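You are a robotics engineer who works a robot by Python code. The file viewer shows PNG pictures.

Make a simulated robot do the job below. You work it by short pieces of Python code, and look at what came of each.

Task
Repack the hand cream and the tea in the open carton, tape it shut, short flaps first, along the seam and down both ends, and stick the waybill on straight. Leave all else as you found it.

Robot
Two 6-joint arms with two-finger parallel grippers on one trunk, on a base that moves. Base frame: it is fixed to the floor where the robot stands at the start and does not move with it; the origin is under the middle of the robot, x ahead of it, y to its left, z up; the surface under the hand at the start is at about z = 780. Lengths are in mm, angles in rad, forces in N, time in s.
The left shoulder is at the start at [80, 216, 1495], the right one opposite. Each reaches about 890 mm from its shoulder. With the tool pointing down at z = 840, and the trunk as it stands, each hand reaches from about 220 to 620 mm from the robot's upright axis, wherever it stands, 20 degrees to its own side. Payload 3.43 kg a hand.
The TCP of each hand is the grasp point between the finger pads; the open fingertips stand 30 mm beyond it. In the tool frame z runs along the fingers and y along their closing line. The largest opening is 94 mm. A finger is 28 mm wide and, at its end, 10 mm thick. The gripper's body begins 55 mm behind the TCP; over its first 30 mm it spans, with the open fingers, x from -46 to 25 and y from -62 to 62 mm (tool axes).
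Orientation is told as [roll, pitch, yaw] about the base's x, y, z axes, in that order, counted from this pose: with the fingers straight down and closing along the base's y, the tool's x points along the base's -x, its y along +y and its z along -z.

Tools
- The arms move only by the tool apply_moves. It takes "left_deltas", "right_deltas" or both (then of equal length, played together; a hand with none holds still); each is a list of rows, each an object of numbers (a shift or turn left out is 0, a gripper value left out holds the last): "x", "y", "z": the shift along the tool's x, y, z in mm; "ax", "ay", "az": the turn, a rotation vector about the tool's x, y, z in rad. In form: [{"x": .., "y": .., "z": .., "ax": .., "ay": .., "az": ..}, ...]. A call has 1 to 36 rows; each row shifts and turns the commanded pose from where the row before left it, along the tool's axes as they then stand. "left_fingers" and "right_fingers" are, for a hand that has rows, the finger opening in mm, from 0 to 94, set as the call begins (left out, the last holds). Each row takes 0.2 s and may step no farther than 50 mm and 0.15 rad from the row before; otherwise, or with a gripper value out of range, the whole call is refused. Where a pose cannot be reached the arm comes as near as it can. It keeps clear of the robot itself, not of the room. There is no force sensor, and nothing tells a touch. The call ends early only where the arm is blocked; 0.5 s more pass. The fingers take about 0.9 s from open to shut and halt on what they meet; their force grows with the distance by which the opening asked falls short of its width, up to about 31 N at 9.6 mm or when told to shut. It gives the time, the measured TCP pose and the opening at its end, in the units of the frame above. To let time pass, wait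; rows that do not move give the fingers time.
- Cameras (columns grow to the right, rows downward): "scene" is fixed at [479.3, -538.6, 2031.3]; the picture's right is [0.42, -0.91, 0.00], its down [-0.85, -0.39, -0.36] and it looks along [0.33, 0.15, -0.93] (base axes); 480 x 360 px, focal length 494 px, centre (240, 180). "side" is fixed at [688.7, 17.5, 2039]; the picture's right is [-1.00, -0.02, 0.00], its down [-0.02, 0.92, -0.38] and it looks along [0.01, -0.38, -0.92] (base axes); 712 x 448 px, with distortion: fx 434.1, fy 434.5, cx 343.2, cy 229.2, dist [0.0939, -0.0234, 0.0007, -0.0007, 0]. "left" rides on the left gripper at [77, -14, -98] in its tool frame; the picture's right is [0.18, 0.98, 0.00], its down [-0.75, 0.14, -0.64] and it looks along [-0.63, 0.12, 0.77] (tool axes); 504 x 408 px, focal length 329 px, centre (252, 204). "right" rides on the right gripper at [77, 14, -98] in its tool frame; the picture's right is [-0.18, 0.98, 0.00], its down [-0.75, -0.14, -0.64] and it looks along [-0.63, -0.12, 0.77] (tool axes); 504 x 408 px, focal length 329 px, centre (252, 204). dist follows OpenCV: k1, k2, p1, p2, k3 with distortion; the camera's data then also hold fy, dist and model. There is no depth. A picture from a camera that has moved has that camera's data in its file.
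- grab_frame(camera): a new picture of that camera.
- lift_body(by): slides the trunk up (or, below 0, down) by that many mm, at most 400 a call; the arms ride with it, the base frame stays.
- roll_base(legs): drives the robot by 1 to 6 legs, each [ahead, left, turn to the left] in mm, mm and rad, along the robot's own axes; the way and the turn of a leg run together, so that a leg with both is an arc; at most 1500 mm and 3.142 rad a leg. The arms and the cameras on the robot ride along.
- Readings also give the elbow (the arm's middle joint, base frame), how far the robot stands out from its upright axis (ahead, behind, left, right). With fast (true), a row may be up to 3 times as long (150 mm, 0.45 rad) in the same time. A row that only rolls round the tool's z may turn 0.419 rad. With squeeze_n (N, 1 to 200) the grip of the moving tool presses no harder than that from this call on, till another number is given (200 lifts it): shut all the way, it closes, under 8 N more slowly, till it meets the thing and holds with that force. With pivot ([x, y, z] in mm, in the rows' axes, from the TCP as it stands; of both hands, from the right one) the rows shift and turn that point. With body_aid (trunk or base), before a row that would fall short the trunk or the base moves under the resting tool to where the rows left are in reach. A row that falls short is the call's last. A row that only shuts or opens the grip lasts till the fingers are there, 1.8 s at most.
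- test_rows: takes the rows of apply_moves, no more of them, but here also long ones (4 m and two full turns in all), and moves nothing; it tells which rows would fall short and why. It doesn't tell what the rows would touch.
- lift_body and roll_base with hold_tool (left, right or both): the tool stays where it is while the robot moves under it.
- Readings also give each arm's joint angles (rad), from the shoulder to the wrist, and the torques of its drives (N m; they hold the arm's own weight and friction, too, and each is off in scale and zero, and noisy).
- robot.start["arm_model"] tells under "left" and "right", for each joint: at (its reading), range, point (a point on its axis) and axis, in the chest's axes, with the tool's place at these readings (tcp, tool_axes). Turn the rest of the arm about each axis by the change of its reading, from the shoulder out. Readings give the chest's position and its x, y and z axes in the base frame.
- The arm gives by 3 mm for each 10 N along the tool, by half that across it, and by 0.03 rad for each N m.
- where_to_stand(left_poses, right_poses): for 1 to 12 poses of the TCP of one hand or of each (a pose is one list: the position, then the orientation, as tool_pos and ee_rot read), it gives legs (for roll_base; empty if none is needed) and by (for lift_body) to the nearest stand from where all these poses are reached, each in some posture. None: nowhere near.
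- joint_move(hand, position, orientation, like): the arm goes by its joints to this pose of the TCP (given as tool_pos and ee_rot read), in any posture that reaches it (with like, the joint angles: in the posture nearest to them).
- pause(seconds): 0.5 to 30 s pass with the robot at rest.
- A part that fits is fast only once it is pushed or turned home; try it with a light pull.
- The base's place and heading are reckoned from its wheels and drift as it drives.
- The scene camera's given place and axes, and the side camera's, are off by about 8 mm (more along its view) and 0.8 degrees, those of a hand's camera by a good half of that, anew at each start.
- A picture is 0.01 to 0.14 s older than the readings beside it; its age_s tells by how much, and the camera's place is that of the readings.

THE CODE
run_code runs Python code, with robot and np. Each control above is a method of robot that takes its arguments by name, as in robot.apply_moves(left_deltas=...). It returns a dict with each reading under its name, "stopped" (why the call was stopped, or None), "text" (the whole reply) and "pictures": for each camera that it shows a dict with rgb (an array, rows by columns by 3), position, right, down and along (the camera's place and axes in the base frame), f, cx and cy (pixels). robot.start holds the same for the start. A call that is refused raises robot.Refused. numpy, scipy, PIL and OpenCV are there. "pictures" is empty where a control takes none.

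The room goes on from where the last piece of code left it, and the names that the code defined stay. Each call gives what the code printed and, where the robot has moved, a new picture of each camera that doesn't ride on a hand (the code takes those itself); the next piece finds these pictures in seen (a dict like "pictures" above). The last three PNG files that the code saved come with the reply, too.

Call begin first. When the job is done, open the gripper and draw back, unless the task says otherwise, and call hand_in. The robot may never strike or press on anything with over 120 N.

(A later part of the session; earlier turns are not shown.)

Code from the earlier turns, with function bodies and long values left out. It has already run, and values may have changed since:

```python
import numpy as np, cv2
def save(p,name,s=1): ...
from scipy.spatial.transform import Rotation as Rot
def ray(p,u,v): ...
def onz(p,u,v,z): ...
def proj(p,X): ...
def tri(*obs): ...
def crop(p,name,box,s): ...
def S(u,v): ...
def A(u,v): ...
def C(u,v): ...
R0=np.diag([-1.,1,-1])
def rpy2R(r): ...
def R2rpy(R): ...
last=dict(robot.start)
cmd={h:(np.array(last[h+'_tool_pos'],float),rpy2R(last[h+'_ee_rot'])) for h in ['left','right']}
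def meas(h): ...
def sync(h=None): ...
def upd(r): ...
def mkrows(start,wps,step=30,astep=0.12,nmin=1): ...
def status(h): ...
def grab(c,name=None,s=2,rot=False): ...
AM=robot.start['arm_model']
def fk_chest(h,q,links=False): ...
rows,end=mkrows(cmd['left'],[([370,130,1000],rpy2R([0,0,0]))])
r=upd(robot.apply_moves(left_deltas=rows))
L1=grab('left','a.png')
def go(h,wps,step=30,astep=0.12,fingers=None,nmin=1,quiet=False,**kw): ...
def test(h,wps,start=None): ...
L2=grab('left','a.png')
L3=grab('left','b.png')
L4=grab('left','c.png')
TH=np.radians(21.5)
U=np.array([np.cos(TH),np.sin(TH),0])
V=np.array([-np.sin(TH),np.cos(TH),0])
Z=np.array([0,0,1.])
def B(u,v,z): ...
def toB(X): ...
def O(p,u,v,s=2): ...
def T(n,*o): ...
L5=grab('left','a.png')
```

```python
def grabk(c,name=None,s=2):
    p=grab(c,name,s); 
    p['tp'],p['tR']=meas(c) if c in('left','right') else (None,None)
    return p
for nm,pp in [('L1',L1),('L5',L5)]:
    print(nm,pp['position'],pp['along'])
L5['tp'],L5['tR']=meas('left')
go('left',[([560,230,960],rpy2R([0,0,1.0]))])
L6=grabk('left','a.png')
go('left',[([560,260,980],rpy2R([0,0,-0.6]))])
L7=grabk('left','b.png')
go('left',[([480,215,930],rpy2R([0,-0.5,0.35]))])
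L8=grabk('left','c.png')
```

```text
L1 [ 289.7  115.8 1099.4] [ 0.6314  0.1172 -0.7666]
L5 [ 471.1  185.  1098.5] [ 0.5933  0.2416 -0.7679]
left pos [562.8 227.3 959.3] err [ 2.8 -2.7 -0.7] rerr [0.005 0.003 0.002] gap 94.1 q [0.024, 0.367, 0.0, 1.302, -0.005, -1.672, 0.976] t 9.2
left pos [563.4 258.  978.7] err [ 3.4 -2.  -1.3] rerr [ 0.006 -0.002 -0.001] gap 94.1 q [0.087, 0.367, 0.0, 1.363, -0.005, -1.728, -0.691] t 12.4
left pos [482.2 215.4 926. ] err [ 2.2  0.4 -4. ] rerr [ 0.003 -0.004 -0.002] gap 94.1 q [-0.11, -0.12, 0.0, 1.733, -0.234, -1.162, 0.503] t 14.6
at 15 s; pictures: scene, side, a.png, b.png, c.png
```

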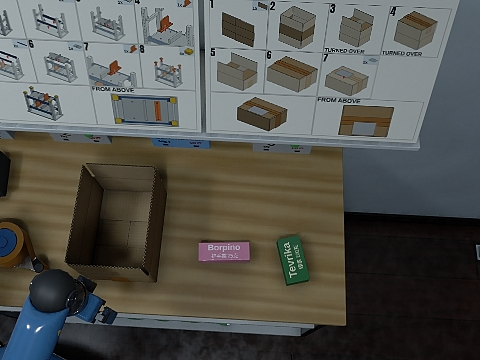

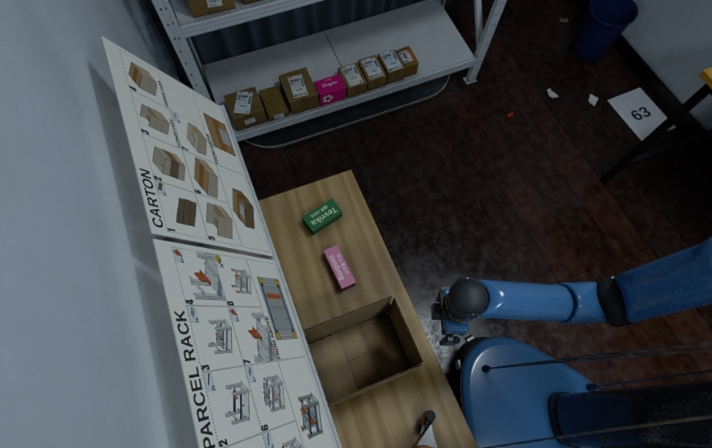

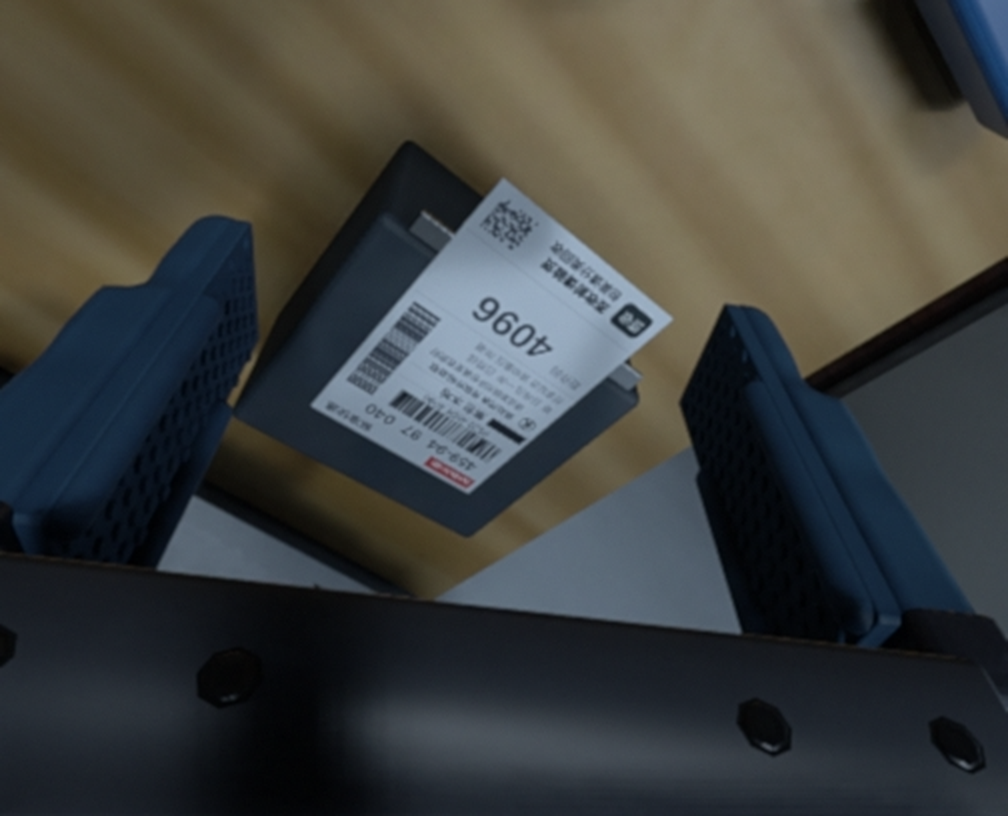

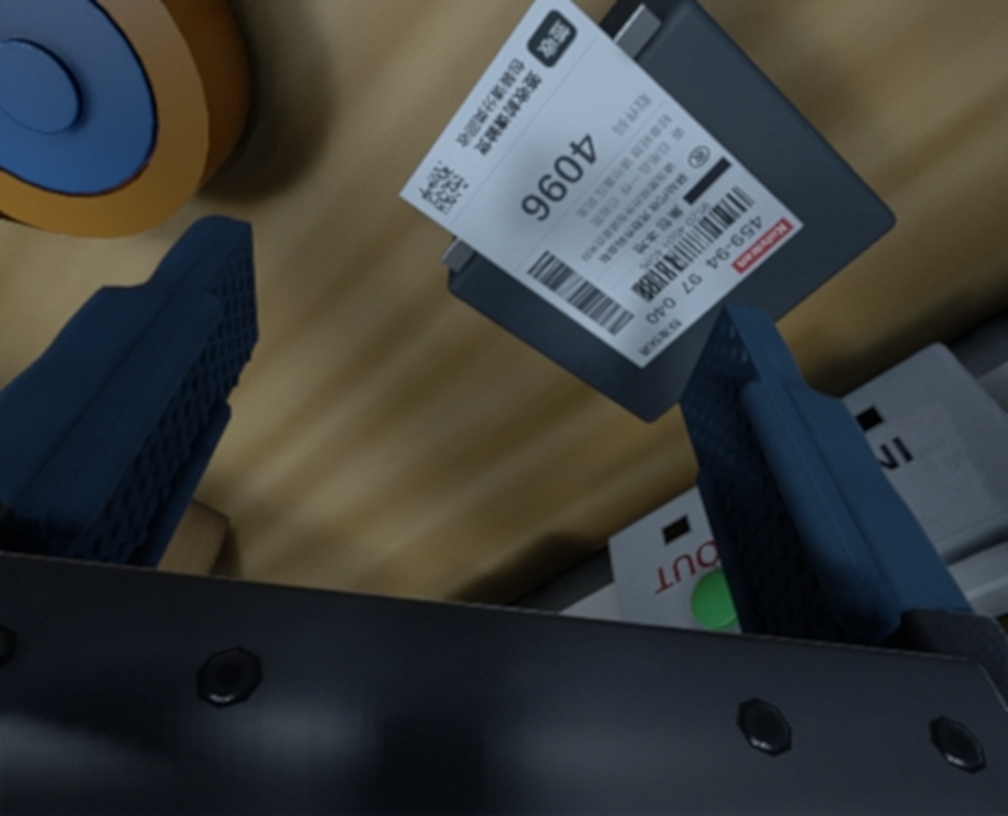

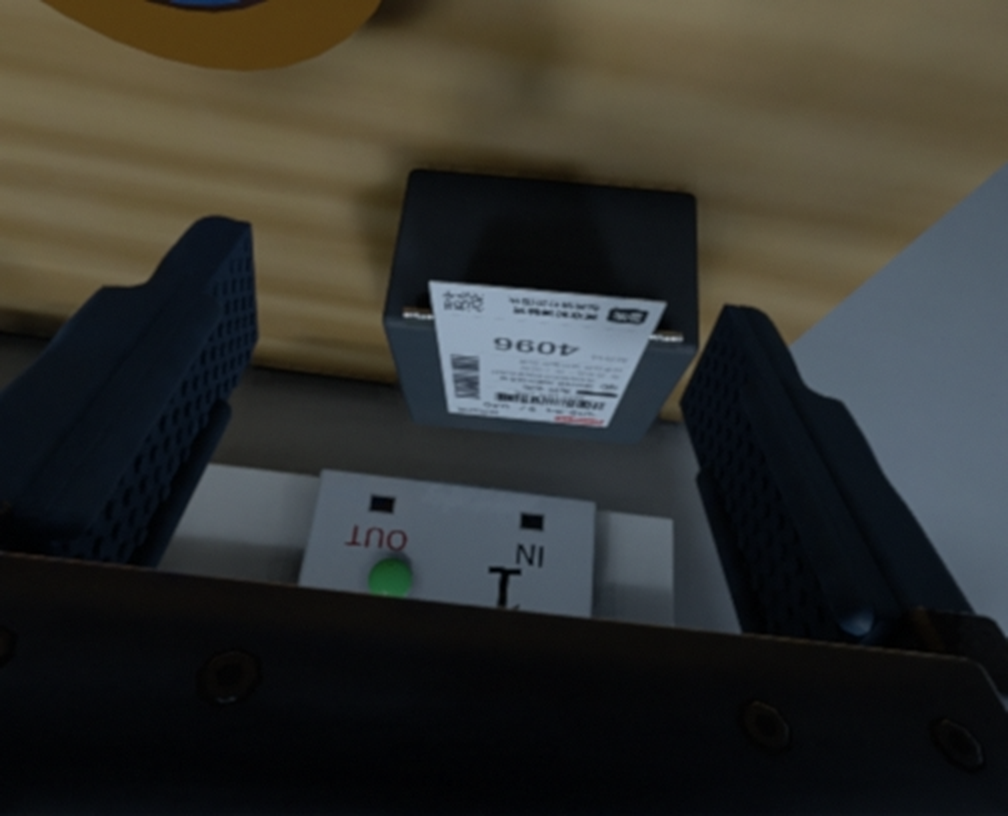

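```python
from scipy.optimize import least_squares
def corr(p,c):
    Rc=np.array([p['right'],p['down'],p['along']]).T
    q=dict(p);q['position']=p['position']+Rc@c[:3];R2=Rc@Rot.from_rotvec(c[3:6]).as_matrix()
    q['right'],q['down'],q['along']=R2.T
    return q
obsL={
'l_nr':[O(L1,604,526),O(L4,563,573),O(L5,506,197),O(L6,503,178),O(L7,400,194),O(L8,429,281)],
'l_nl':[O(L5,719,177),O(L6,673,318),O(L8,667,302)],
'l_fr':[O(L5,531,432),O(L6,311,406),O(L7,641,368),O(L8,449,413)],
'l_fl':[O(L6,469,494),O(L7,803,225),O(L8,607,427)],
'p_br':[O(L1,574,479),O(L4,534,507),O(L6,409,140),O(L8,411,169),O(L5,470,210)],
'hub':[O(L1,449,376),O(L4,353,384),O(L2,677,402)],
'roller':[O(L2,386,324),O(L3,393,229)],
'pc':[O(L1,580,218),O(L2,822,217),O(L3,872,122),O(L4,528,179)],
'out':[O(L5,471,561),O(L7,677,529),O(L8,382,504)],
'in':[O(L5,639,560),O(L7,869,418),O(L8,532,522)],
}
def calib(obs,sp=5,sr=0.009):
    names=list(obs);X0=np.concatenate([tri(*obs[n])[0] for n in names])
    def f(x):
        c=x[:6];res=list(c[:3]/sp)+list(c[3:]/sr)
        for i,n in enumerate(names):
            for p,u,v in obs[n]: res+=list((proj(corr(p,c),x[6+3*i:9+3*i])-[u,v])/0.8)
        return np.array(res)
    x0=np.r_[np.zeros(6),X0];print('rms0',np.sqrt(np.mean(f(x0)**2)))
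    s=least_squares(f,x0,x_scale=np.r_[1,1,1,.002,.002,.002,np.ones(len(X0))]);print('rms',np.sqrt(np.mean(s.fun**2)),s.x[:6].round(4))
    cov=np.linalg.inv(s.jac.T@s.jac);print('sd',np.sqrt(np.diag(cov))[:9].round(4))
    out={n:s.x[6+3*i:9+3*i] for i,n in enumerate(names)}
    for n in names: print(n,out[n].round(1),toB(out[n]))
    return s.x[:6],out
cL,ptsL=calib(obsL)
```

```text
rms0 2.0450599398800846
rms 0.7718200792920921 [ 2.1500e+00  1.1657e+00  5.4626e+00  3.5000e-03  8.0000e-03 -7.0000e-04]
sd [1.0001 1.4174 1.3648 0.0037 0.0034 0.0026 0.43   0.3742 1.1031]
l_nr [560.8 227.  859.3] [605.    5.7 859.3]
l_nl [524.7 295.4 859.2] [596.4  82.5 859.2]
l_fr [661.3 281.1 860.9] [718.3  19.2 860.9]
l_fl [625.4 349.  860.6] [709.8  95.6 860.6]
p_br [599.4 225.3 786.3] [640.2 -10.1 786.3]
hub [482.4 129.7 847.4] [496.4 -56.1 847.4]
roller [469.4  10.3 844. ] [ 440.5 -162.5  844. ]
pc [418.4 182.1 789.9] [456.   16.1 789.9]
out [719.5 273.4 897.4] [769.7  -9.3 897.4]
in [690.3 350.8 896.3] [770.8  73.4 896.3]
at 15 s; pictures: none, as the robot has not moved
```

```python
CC={'left':cL,'right':np.zeros(6)}
def grabk(c,name=None,s=2):
    p=grab(c,name,s); raw=dict(p)
    if c in CC:
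        p=corr(p,CC[c]);p['raw']=raw;p['tp'],p['tR']=meas(c)
    return p
go('left',[([400,215,1020],rpy2R([0,0,0]))])
go('right',[([380,-230,1020],rpy2R([0,0,0]))])
R1=grabk('right','a.png')
s2=grab('side');crop(s2,'b.png',(330,200,712,448),3)
for z in (50,150,250,350): print(z,onz(s2,456,365,z),onz(s2,480,339,z))
print(last['stands out'])
```

```text
left pos [ 402.5  214.6 1018.9] err [ 2.5 -0.4 -1.1] rerr [ 0.004 -0.003  0.   ] gap 94.1 q [-0.003, -0.059, 0.0, 2.042, -0.003, -1.979, 0.002] t 16.3
right pos [ 380.1 -231.2 1017.8] err [ 0.1 -1.2 -2.2] rerr [ 0.001 -0.003  0.   ] gap 94.1 q [0.054, -0.115, 0.0, 2.096, 0.002, -1.981, -0.052] t 17.4
50 [ 204.20678685 -184.15221253   50.        ] [  89.49582447 -297.3236604    50.        ]
150 [ 228.56541999 -174.01384086  150.        ] [ 119.6217257  -281.49542207  150.        ]
250 [ 252.92405313 -163.87546919  250.        ] [ 149.74762694 -265.66718374  250.        ]
350 [ 277.28268627 -153.73709752  350.        ] [ 179.87352817 -249.83894541  350.        ]
[448.0, 332.0, 304.0, 305.0]
at 17 s; pictures: scene, side, a.png, b.png
```

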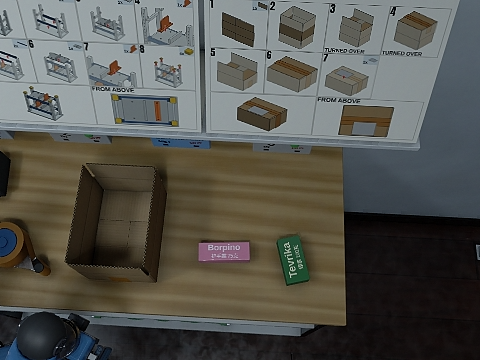

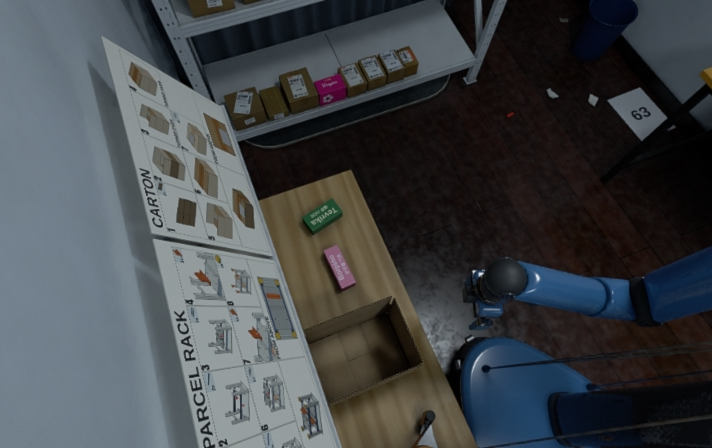

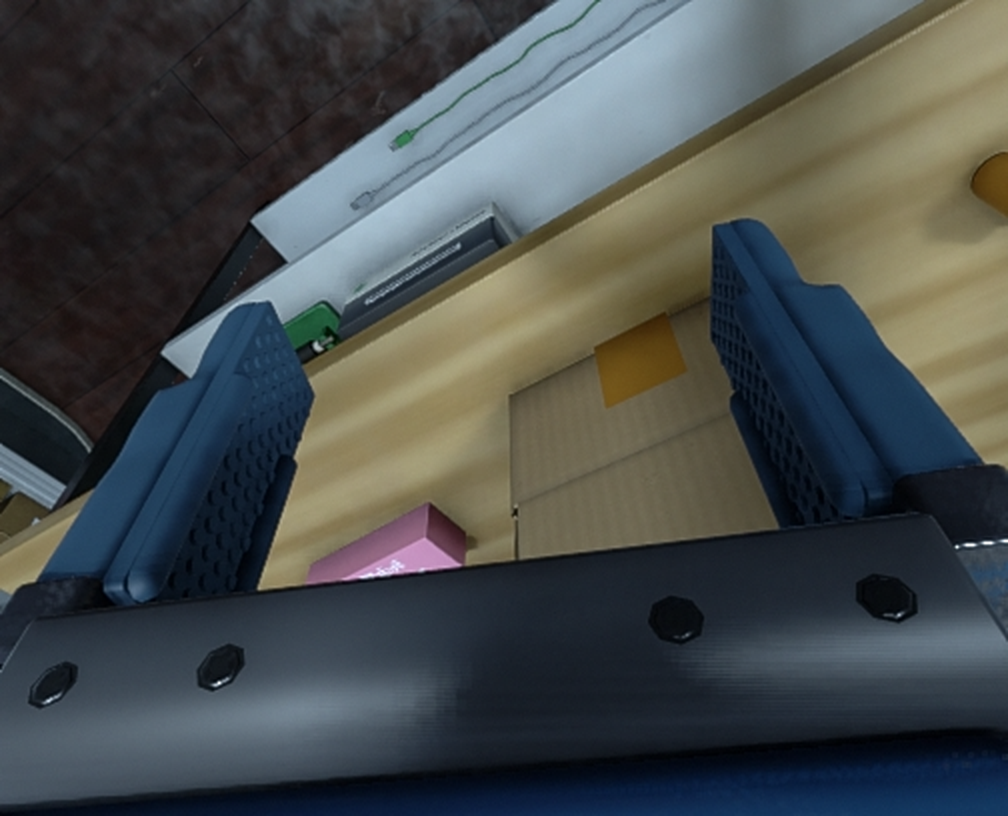

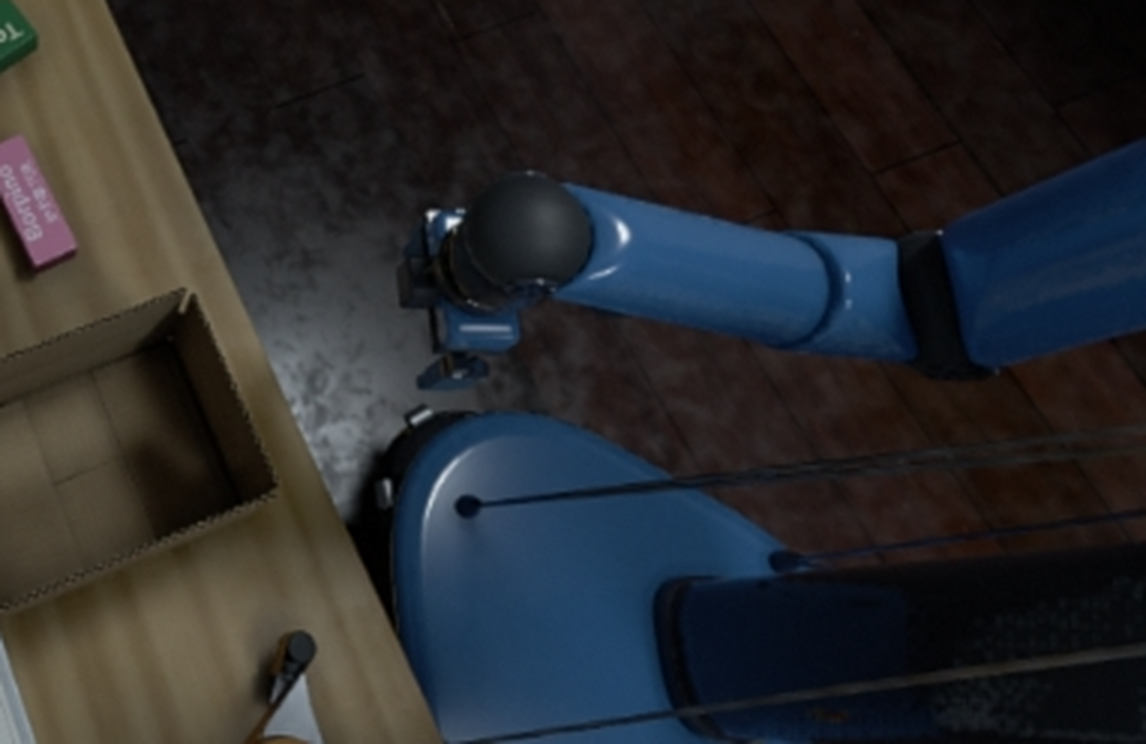

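```python
def base_pose():
    x,y,t=last['robot x, y, heading'];return np.array([x,y,0.]),t
def Rz(a): return Rot.from_rotvec([0,0,a]).as_matrix()
def Rx(a): return Rot.from_rotvec([a,0,0]).as_matrix()
def Ry(a): return Rot.from_rotvec([0,a,0]).as_matrix()
def drive(u,v,th=TH,**kw):
    p,t=base_pose();d=Rz(-t)@(B(u,v,0)-p)
    legs=[]
    if abs(th-t)>0.01:
        legs.append([0,0,float(th-t)]);d=Rz(-th)@(B(u,v,0)-p)
    if np.linalg.norm(d)>1: legs.append([float(d[0]),float(d[1]),0])
    r=upd(robot.roll_base(legs=legs,**kw));sync()
    p,t=base_pose();print('base',toB(p),t,r['stopped'])
    return r
r=drive(0,-480)
print(r['text'])
R2=grabk('right','a.png');L9=grabk('left','b.png')
```

```text
base [   1.5 -464.5    0. ] 0.39 None
time: 21.9
left_tool_pos: [459.4, -80.8, 1017.4]
left_ee_rot: [0.001, -0.001, 0.392]
left_finger_gap: 94.1
left_joint angles: [-0.005, -0.059, 0.0, 2.04, -0.003, -1.981, 0.005]
left_joint torques: [0.3, 4.97, -1.61, 9.92, 0.04, -0.12, -0.08]
left_elbow: [177.3, -200.3, 1132.1]
right_tool_pos: [611.6, -501.1, 1018.0]
right_ee_rot: [-0.003, 0.0, 0.391]
right_finger_gap: 94.1
right_joint angles: [0.052, -0.113, 0.0, 2.094, 0.0, -1.981, -0.052]
right_joint torques: [-1.13, 6.45, 0.07, 5.63, -0.2, -0.24, 0.04]
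right_elbow: [325.5, -603.0, 1128.2]
trunk travel left (down, up): [-826.0, 14.0]
robot x, y, heading: [171.6, -431.6, 0.39]
stands out: [448.0, 374.0, 381.0, 374.0]
chest position: [171.5, -431.4, 1494.5]
chest axes: [[0.9243, 0.3818, -0.0003], [-0.3818, 0.9243, -0.0017], [-0.0004, 0.0017, 1.0]]
at 22 s; pictures: scene, side, a.png, b.png
```

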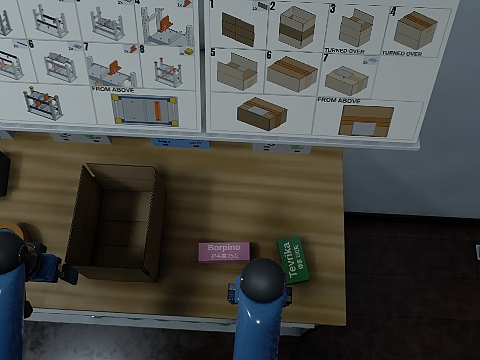

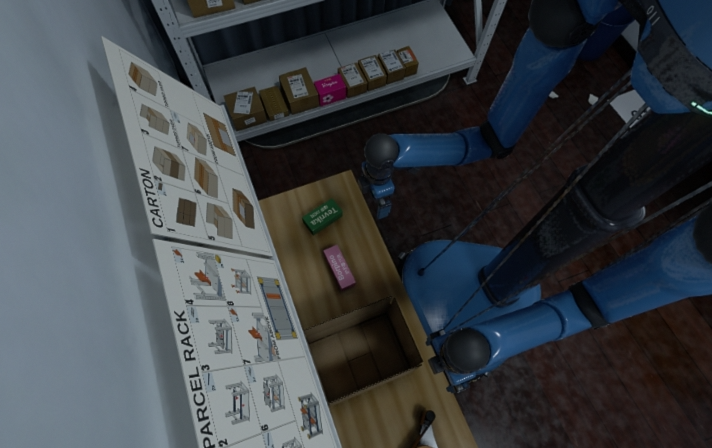

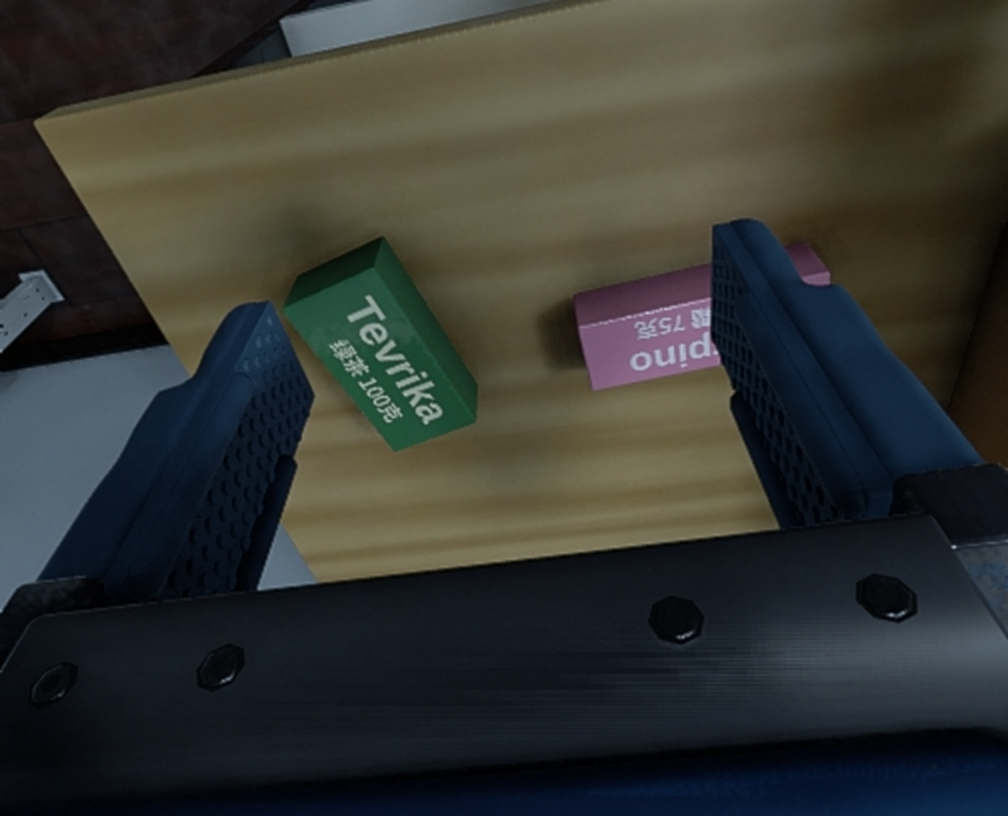

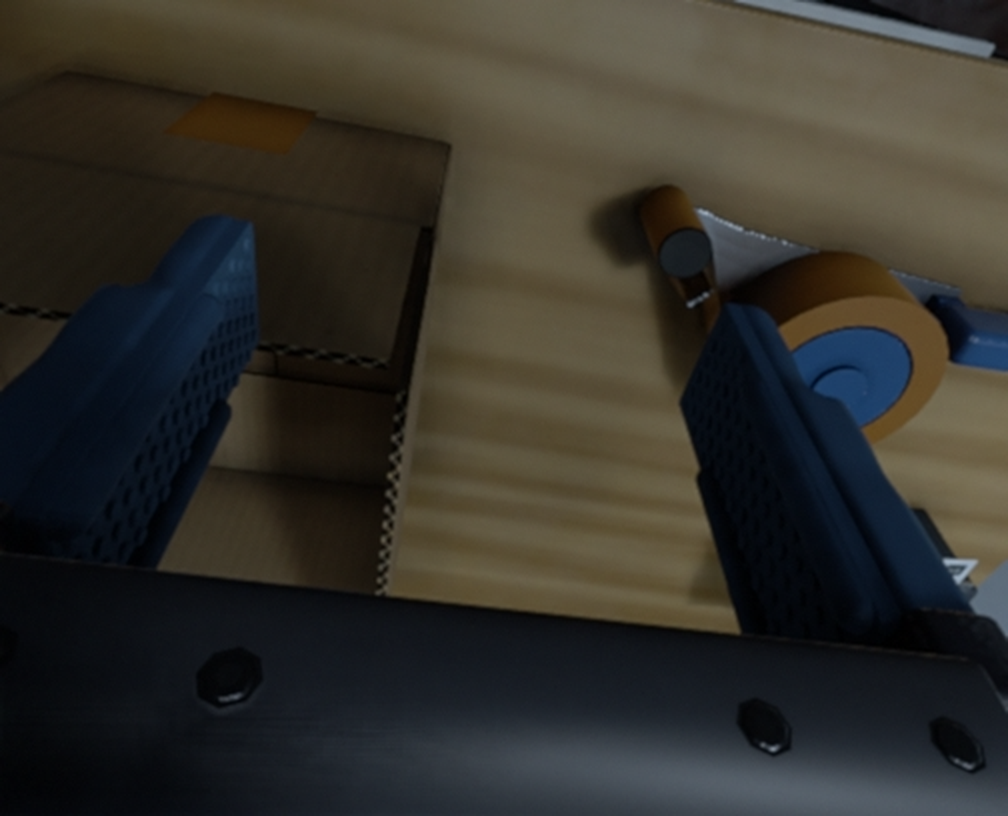

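```python
RB=Rz(TH)
def Rb(r=0,p=0,y=0): return RB@rpy2R([r,p,y])
def W(u,v,z,r=0,p=0,y=0): return (B(u,v,z),Rb(r,p,y))
_go=go
def go(h,wps,step=30,astep=0.12,fingers=None,nmin=1,quiet=False,**kw):
    r=_go(h,wps,step,astep,fingers,nmin,True,**kw)
    if not quiet: st(h)
    return r
def st(h):
    p,R=meas(h);print(h,'B',toB(p),'err',toB(p-cmd[h][0]),'rerr',(RB.T@Rot.from_matrix(R@cmd[h][1].T).as_rotvec()).round(3),'gap',last[h+'_finger_gap'],'q',last[h+'_joint angles'],'t',last['time'])
go('left',[W(370,-220,1020)])
drive(80,-464)
go('right',[W(470,-690,960)])
R3=grabk('right','a.png')
go('right',[W(520,-720,950,y=-0.9)])
R4=grabk('right','b.png')
go('right',[W(520,-690,950,y=0.9)])
R5=grabk('right','c.png')
```

```text
left B [ 371.7 -221.8 1020.6] err [ 1.7 -1.8  0.6] rerr [ 0.004 -0.004  0.002] gap 94.1 q [0.08, -0.131, 0.0, 2.121, -0.003, -1.986, -0.096] t 23.4
base [  69.4 -467.4    0. ] 0.38 None
right B [ 468.3 -690.9  962.7] err [-1.7 -0.9  2.7] rerr [ 0.    -0.     0.004] gap 94.1 q [0.03, -0.117, 0.0, 1.922, 0.0, -1.805, -0.03] t 26.5
right B [ 519.1 -720.7  950.3] err [-0.9 -0.7  0.3] rerr [ 0.004  0.005 -0.003] gap 94.1 q [0.113, 0.024, 0.0, 1.738, 0.003, -1.765, 0.794] t 28.5
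right B [ 517.5 -691.7  952.3] err [-2.5 -1.7  2.3] rerr [-0.005 -0.001 -0.003] gap 94.1 q [0.024, 0.014, 0.0, 1.749, -0.003, -1.761, -0.92] t 32.1
at 32 s; pictures: scene, side, a.png, b.png, c.png
```

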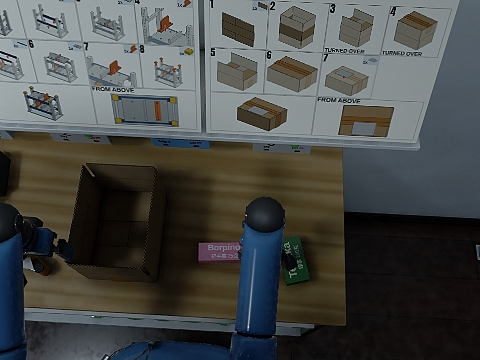

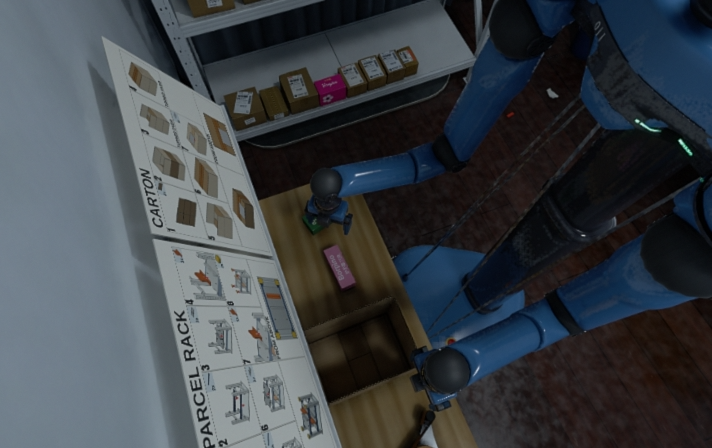

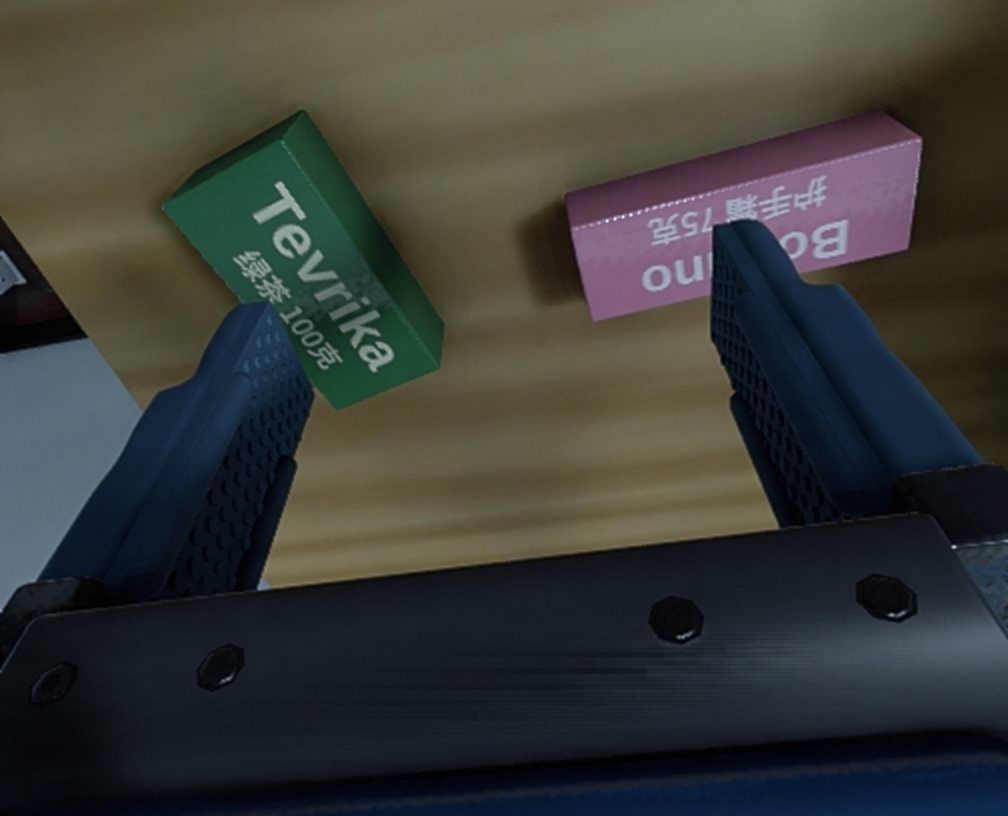

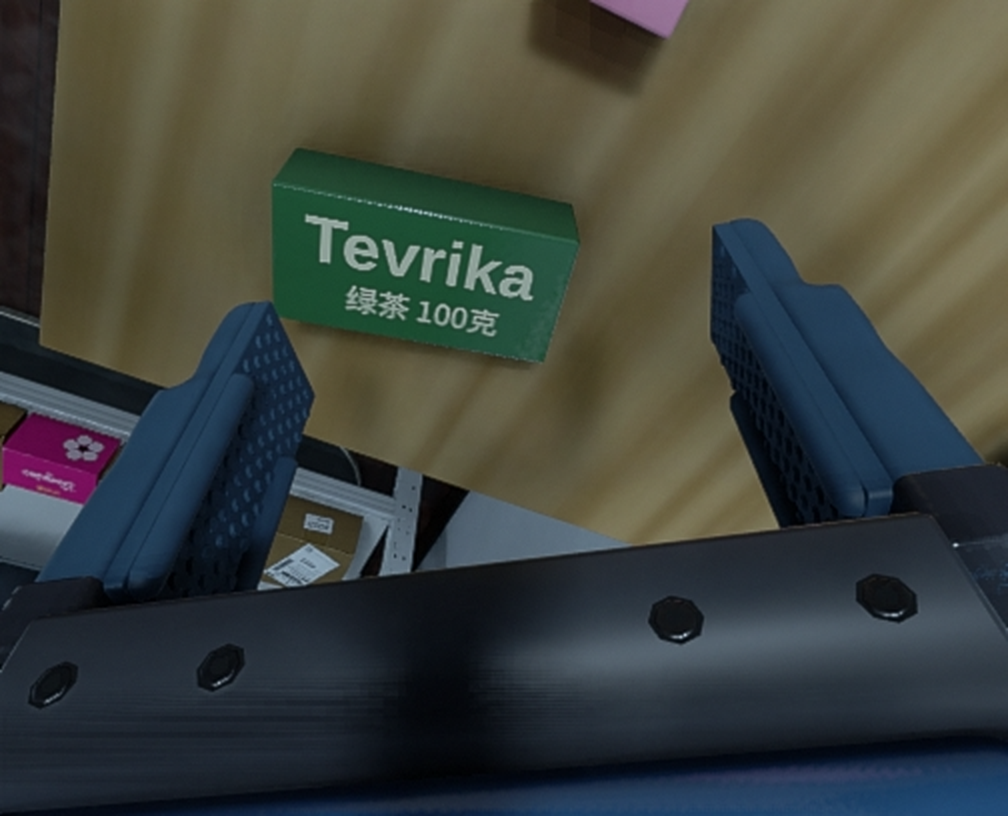

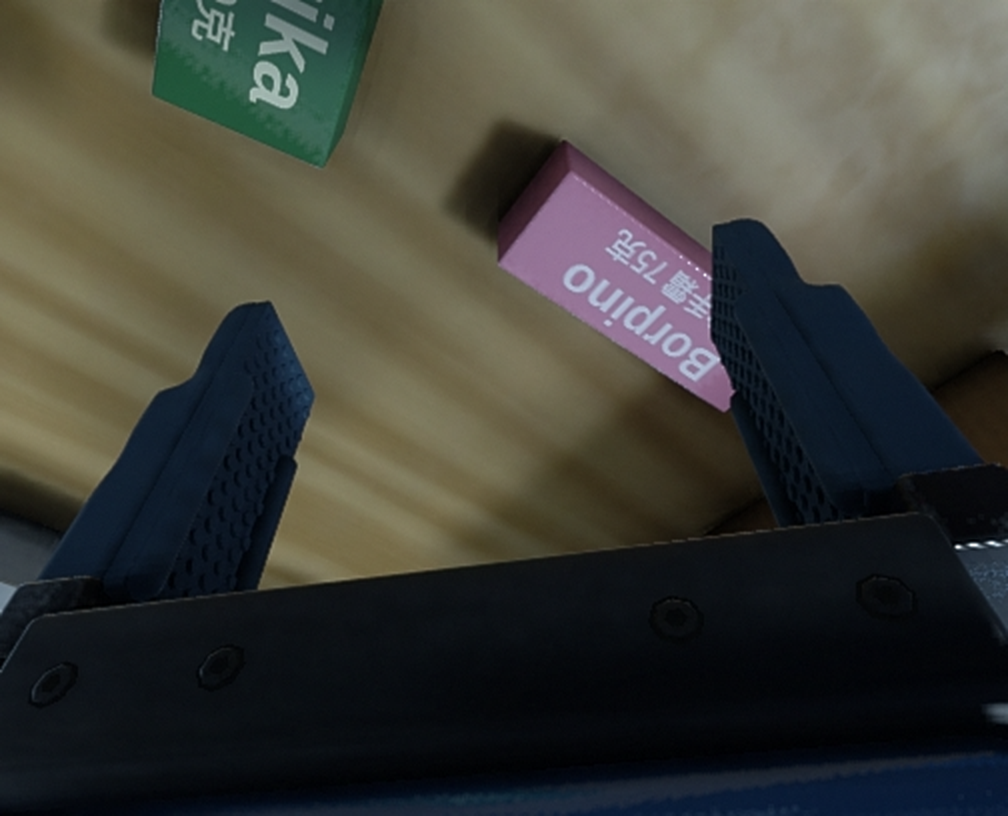

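```python
obsR={
't_nl':[O(R2,376,266),O(R3,283,137),O(R4,273,183)],
't_nr':[O(R2,284,307),O(R3,163,208)],
't_fl':[O(R2,474,423),O(R3,439,369),O(R4,578,242),O(R5,323,167)],
't_fr':[O(R2,396,451),O(R3,339,410),O(R4,543,363),O(R5,153,94)],
't_nl_b':[O(R2,383,236),O(R3,303,110),O(R4,297,148)],
'c_nr':[O(R2,579,327),O(R3,573,228),O(R5,571,174)],
'c_fr':[O(R2,593,390),O(R3,593,321),O(R4,667,39),O(R5,498,262)],
'c_nr_b':[O(R2,573,296),O(R3,566,195),O(R5,566,141)],
'c_fl':[O(R3,909,249),O(R5,726,412)],
'c_nl':[O(R2,831,277),O(R3,921,138)],
}
cR,ptsR=calib(obsR)
CC['right']=cR
go('right',[W(440,-560,1020,y=0.5)])
R6=grabk('right','a.png')
go('right',[W(420,-400,1030,y=0.0)])
R7=grabk('right','b.png')
go('right',[W(520,-400,1030,y=0.0)])
R8=grabk('right','c.png')
```

```text
rms0 1.3922789670967475
rms 0.6117162904763774 [ 2.2959e+00 -2.2960e-01 -5.0000e-02  4.2000e-03  1.9000e-03 -3.1000e-03]
sd [1.4421e+00 3.2391e+00 3.8819e+00 4.1000e-03 3.6000e-03 6.5000e-03
 6.5730e-01 6.3170e-01 5.3939e+00]
t_nl [ 701.2 -546.7  818.4] [ 452.  -765.7  818.4]
t_nr [ 735.9 -591.6  819. ] [ 467.8 -820.2  819. ]
t_fl [ 789.2 -478.2  821.8] [ 559.  -734.1  821.8]
t_fr [ 823.9 -522.2  820.7] [ 575.2 -787.8  820.7]
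t_nl_b [ 701.3 -547.3  783.1] [ 451.9 -766.3  783.1]
c_nr [ 714.5 -435.5  817.5] [ 505.2 -667.1  817.5]
c_fr [ 753.6 -416.8  818.2] [ 548.4 -664.   818.2]
c_nr_b [ 713.7 -436.5  786.3] [ 504.1 -667.7  786.3]
c_fl [ 696.2 -301.1  816.9] [ 537.4 -535.3  816.9]
c_nl [ 655.2 -326.2  825. ] [ 490.1 -543.6  825. ]
right B [ 435.1 -562.1 1019.1] err [-4.9 -2.1 -0.9] rerr [ 0.002 -0.005  0.004] gap 94.1 q [-0.408, -0.11, 0.0, 2.094, 0.0, -1.981, -0.091] t 33.9
right B [ 419.6 -402.4 1029.7] err [-0.4 -2.4 -0.3] rerr [-0.001  0.    -0.001] gap 94.1 q [-0.815, 0.119, 0.0, 1.874, 0.0, -1.993, 0.82] t 35.7
right B [ 518.  -401.3 1030.1] err [-2.  -1.3  0.1] rerr [-0.    -0.001 -0.   ] gap 94.1 q [-0.654, 0.312, 0.0, 1.611, 0.002, -1.923, 0.658] t 37.1
at 37 s; pictures: scene, side, a.png, b.png, c.png
```

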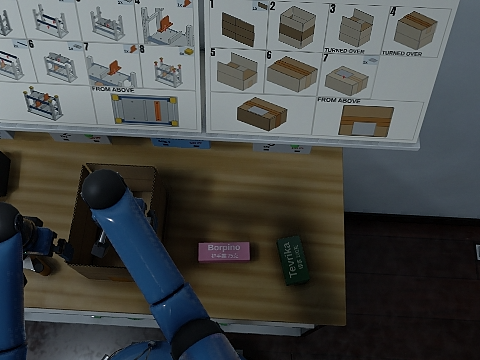

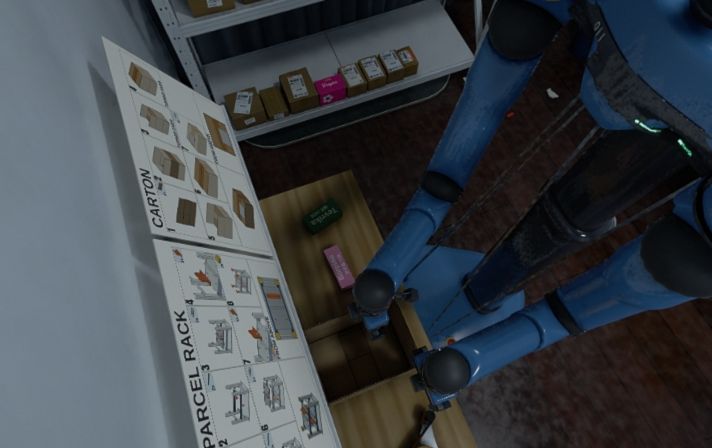

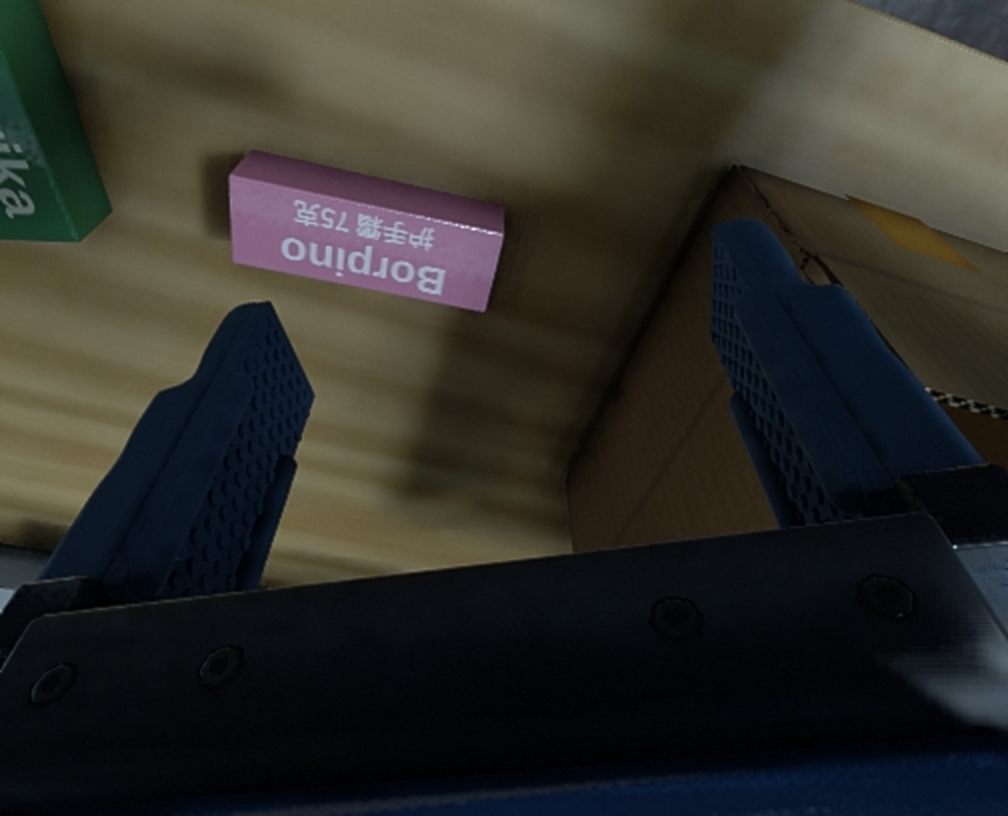

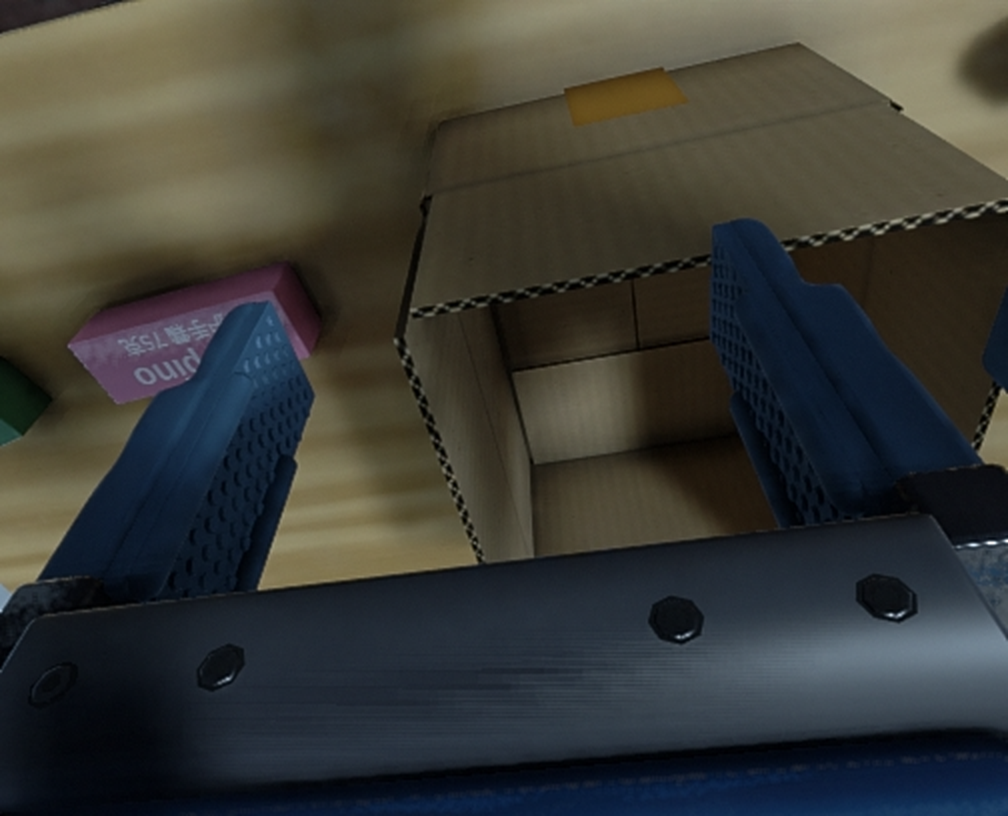

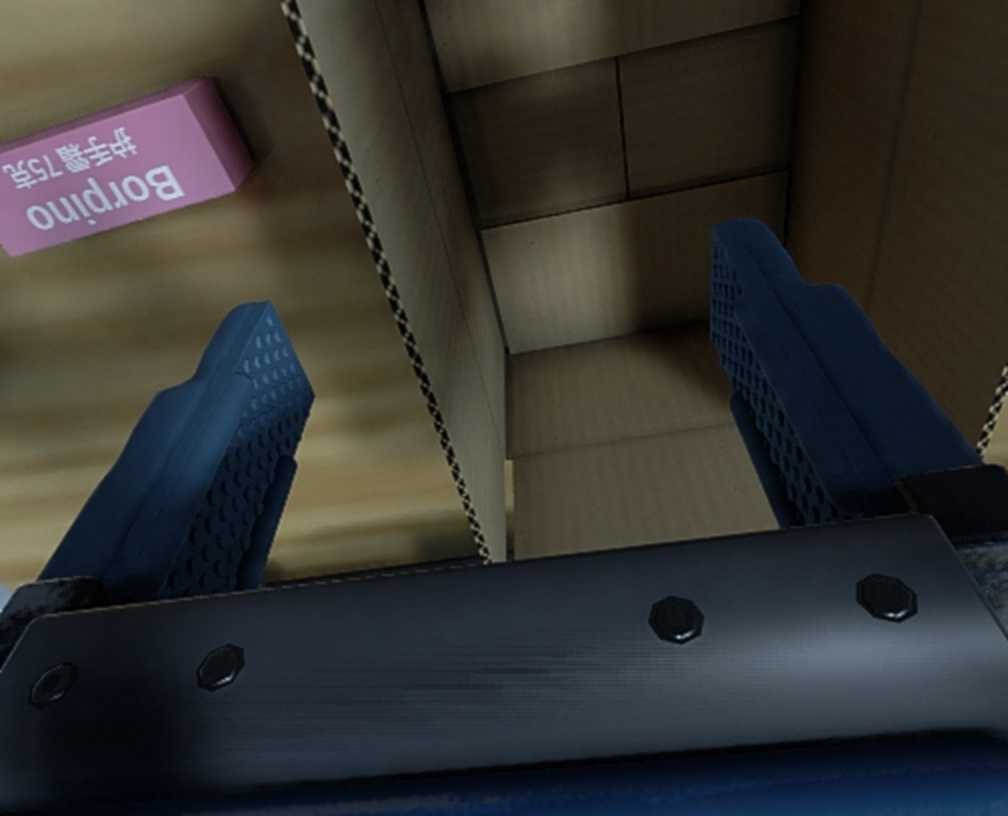

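```python
def PZ(n,p,u,v,z,s=2):
    _,a,b=O(p,u,v,s);X=onz(p,a,b,z);print(n,toB(X));return X
T('near right bottom',O(R6,737,165),O(R7,437,122))
T('tape tl',O(R6,846,196),O(R7,564,89))
T('tape top r',O(R6,895,252),O(R7,574,125))
T('tape top l',O(R6,979,269),O(R7,688,103))
T('crease nr',O(R6,808,255),O(R7,428,196))
T('floor far right',O(R7,534,464),O(R8,509,354))
T('floor seam',O(R7,638,349),O(R8,628,199))
T('cream nl top',O(R6,502,234),O(R8,185,92),O(corr(R3,cR),921,138))
T('cream fl top',O(R6,486,311),O(R8,235,191),O(corr(R3,cR),909,249))
T('cream nr top',O(R6,230,176),O(R7,67,346),O(corr(R3,cR),573,228))
T('cream fr top',O(R6,234,262),O(R7,117,404),O(R8,10,256),O(corr(R3,cR),593,321))
T('cream nl bot',O(R6,503,207),O(R7,288,262),O(R8,207,76))
PZ('nl bottom',R7,799,43,785);PZ('nr bottom',R7,437,122,785);PZ('fr bottom',R6,567,480,785)
for z in (870,875,880):PZ('crease nl',R7,897,104,z);PZ('crease nr',R7,424,198,z)
for z in (955,960,965):PZ('flap nr',R7,411,312,z);PZ('flap r',R7,397,338,z);PZ('flap r',R8,489,560,z)
```

```text
near right bottom [ 563.6 -245.5  783.6] bench [ 434.4 -435.   783.6] [0.6, 0.6]
tape tl [ 537.3 -186.5  780.1] bench [ 431.6 -370.4  780.1] [0.4, 0.4]
tape top r [ 538.2 -185.9  839.3] bench [ 432.6 -370.2  839.3] [1.7, 1.7]
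tape top l [ 519.3 -141.9  834.9] bench [ 431.2 -322.4  834.9] [0.9, 0.9]
crease nr [ 563.3 -241.6  877.6] bench [ 435.6 -431.2  877.6] [0.4, 0.4]
floor far right [ 789.8 -146.7  781.3] bench [ 681.1 -426.   781.3] [1.4, 1.4]
floor seam [ 678.9 -102.7  778.2] bench [ 594.  -344.4  778.2] [1.2, 1.2]
cream nl top [ 657.1 -321.   815.1] bench [ 493.7 -539.5  815.1] [0.8, 0.3, 0.5]
cream fl top [ 696.5 -301.   817.3] bench [ 537.7 -535.3  817.3] [0.9, 1.1, 0.1]
cream nr top [ 714.4 -435.9  817.4] bench [ 504.9 -667.4  817.4] [0.5, 0.3, 0.3]
cream fr top [ 754.  -415.9  817.5] bench [ 549.1 -663.3  817.5] [0.2, 0.7, 0.8, 0.2]
cream nl bot [ 657.4 -321.4  782.2] bench [ 493.9 -540.   782.2] [0.2, 1.1, 1.3]
nl bottom [ 430.2 -260.9  785. ]
nr bottom [ 433.5 -434.8  785. ]
fr bottom [ 672.8 -431.7  785. ]
crease nl [ 435.8 -253.8  870. ]
crease nr [ 438.4 -434.5  870. ]
crease nl [ 434.  -256.3  875. ]
crease nr [ 436.5 -433.5  875. ]
crease nl [ 432.2 -258.8  880. ]
crease nr [ 434.7 -432.5  880. ]
flap nr [ 440.7 -430.9  955. ]
flap r [ 449.1 -437.8  955. ]
flap r [ 664.2 -433.9  955. ]
flap nr [ 437.9 -429.5  960. ]
flap r [ 446.  -436.2  960. ]
flap r [ 657.8 -432.5  960. ]
flap nr [ 435.  -428.2  965. ]
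flap r [ 442.9 -434.7  965. ]
flap r [ 651.4 -431.2  965. ]
at 37 s; pictures: none, as the robot has not moved
```

```python
sync('left');print(toB(cmd['left'][0]))
go('right',[W(450,-620,1030,y=0.0)],fingers=60)
test('left',[W(400,-300,1030,0,-0.7,-1.4)])
go('left',[W(400,-300,1030,0,-0.7,-1.4)])
La=grabk('left','a.png')
```

```text
[ 449.2 -225.7 1019.2]
right B [ 469.1 -548.  1030.9] err [19.1 72.   0.9] rerr [ 0.002 -0.006  0.002] gap 60.0 q [-0.4, -0.003, 0.0, 2.023, 0.0, -2.011, 0.401] t 38.7
every row is in reach
left B [ 397.5 -301.  1030. ] err [-2.5 -1.   0. ] rerr [ 0.002 -0.005 -0.001] gap 94.1 q [0.339, -0.325, 0.0, 2.162, 0.73, -1.88, -1.527] t 42.2
at 42 s; pictures: scene, side, a.png
```

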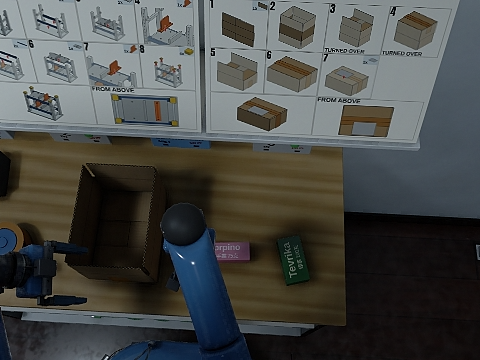

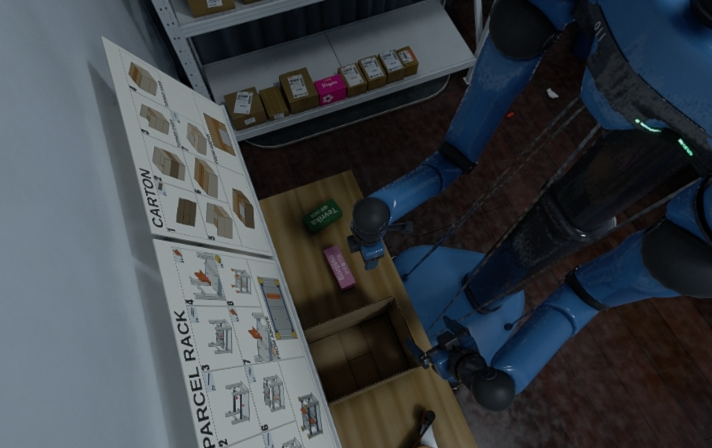

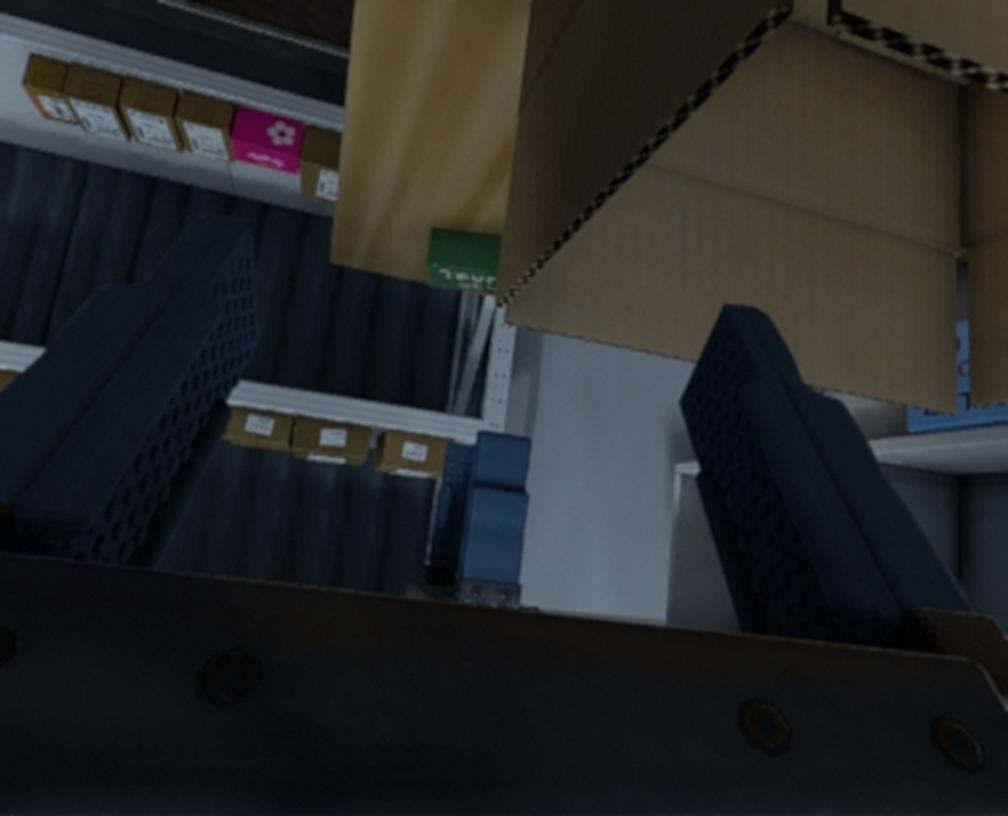

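```python
def go(h,wps,step=30,astep=0.12,fingers=None,nmin=1,quiet=False,**kw):
    rows,end=mkrows(cmd[h],wps,step,astep,nmin)
    for i in range(0,len(rows),36):
        a={h+'_deltas':rows[i:i+36]}
        if fingers is not None: a[h+'_fingers']=fingers
        r=upd(robot.apply_moves(**a,**kw))
        t=r['text'];head=t[:t.find('time:')].strip()
        if r['stopped'] or head:
            print('!!',r['stopped'],head);sync(h);st(h);raise RuntimeError('move cut short')
    cmd[h]=end
    if not quiet: st(h)
    return r
sync('right')
go('right',[W(480,-600,980,y=0.0)])
go('left',[W(390,-290,1030,0,-1.15,-1.4)])
Lb=grabk('left','a.png')
go('left',[W(390,-230,1040,0,-1.0,-0.5)])
Lc=grabk('left','b.png')
go('left',[W(420,-130,1040,0,-1.0,-0.5)])
Ld=grabk('left','c.png')
```

```text
right B [ 481.1 -600.3  977.2] err [ 1.1 -0.3 -2.8] rerr [ 0.003 -0.009  0.004] gap 60.0 q [-0.243, -0.052, 0.0, 1.902, 0.002, -1.841, 0.244] t 43.4
left B [ 394.  -293.2 1031.4] err [ 4.  -3.2  1.4] rerr [0.158 0.024 0.003] gap 94.1 q [0.541, -0.311, 0.0, 2.014, 0.997, -1.951, -1.667] t 44.3
left B [ 393.8 -293.6 1031.4] err [  3.8 -63.6  -8.6] rerr [ 0.011  0.006 -0.899] gap 94.1 q [0.539, -0.311, 0.0, 2.014, 0.995, -1.951, -1.665] t 44.6
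left B [ 487.4 -254.6 1032.4] err [  67.4 -124.6   -7.6] rerr [ 0.01   0.007 -0.898] gap 94.1 q [0.494, -0.033, 0.0, 1.763, 1.005, -1.929, -1.616] t 46.0
at 46 s; pictures: scene, side, a.png, b.png, c.png
```

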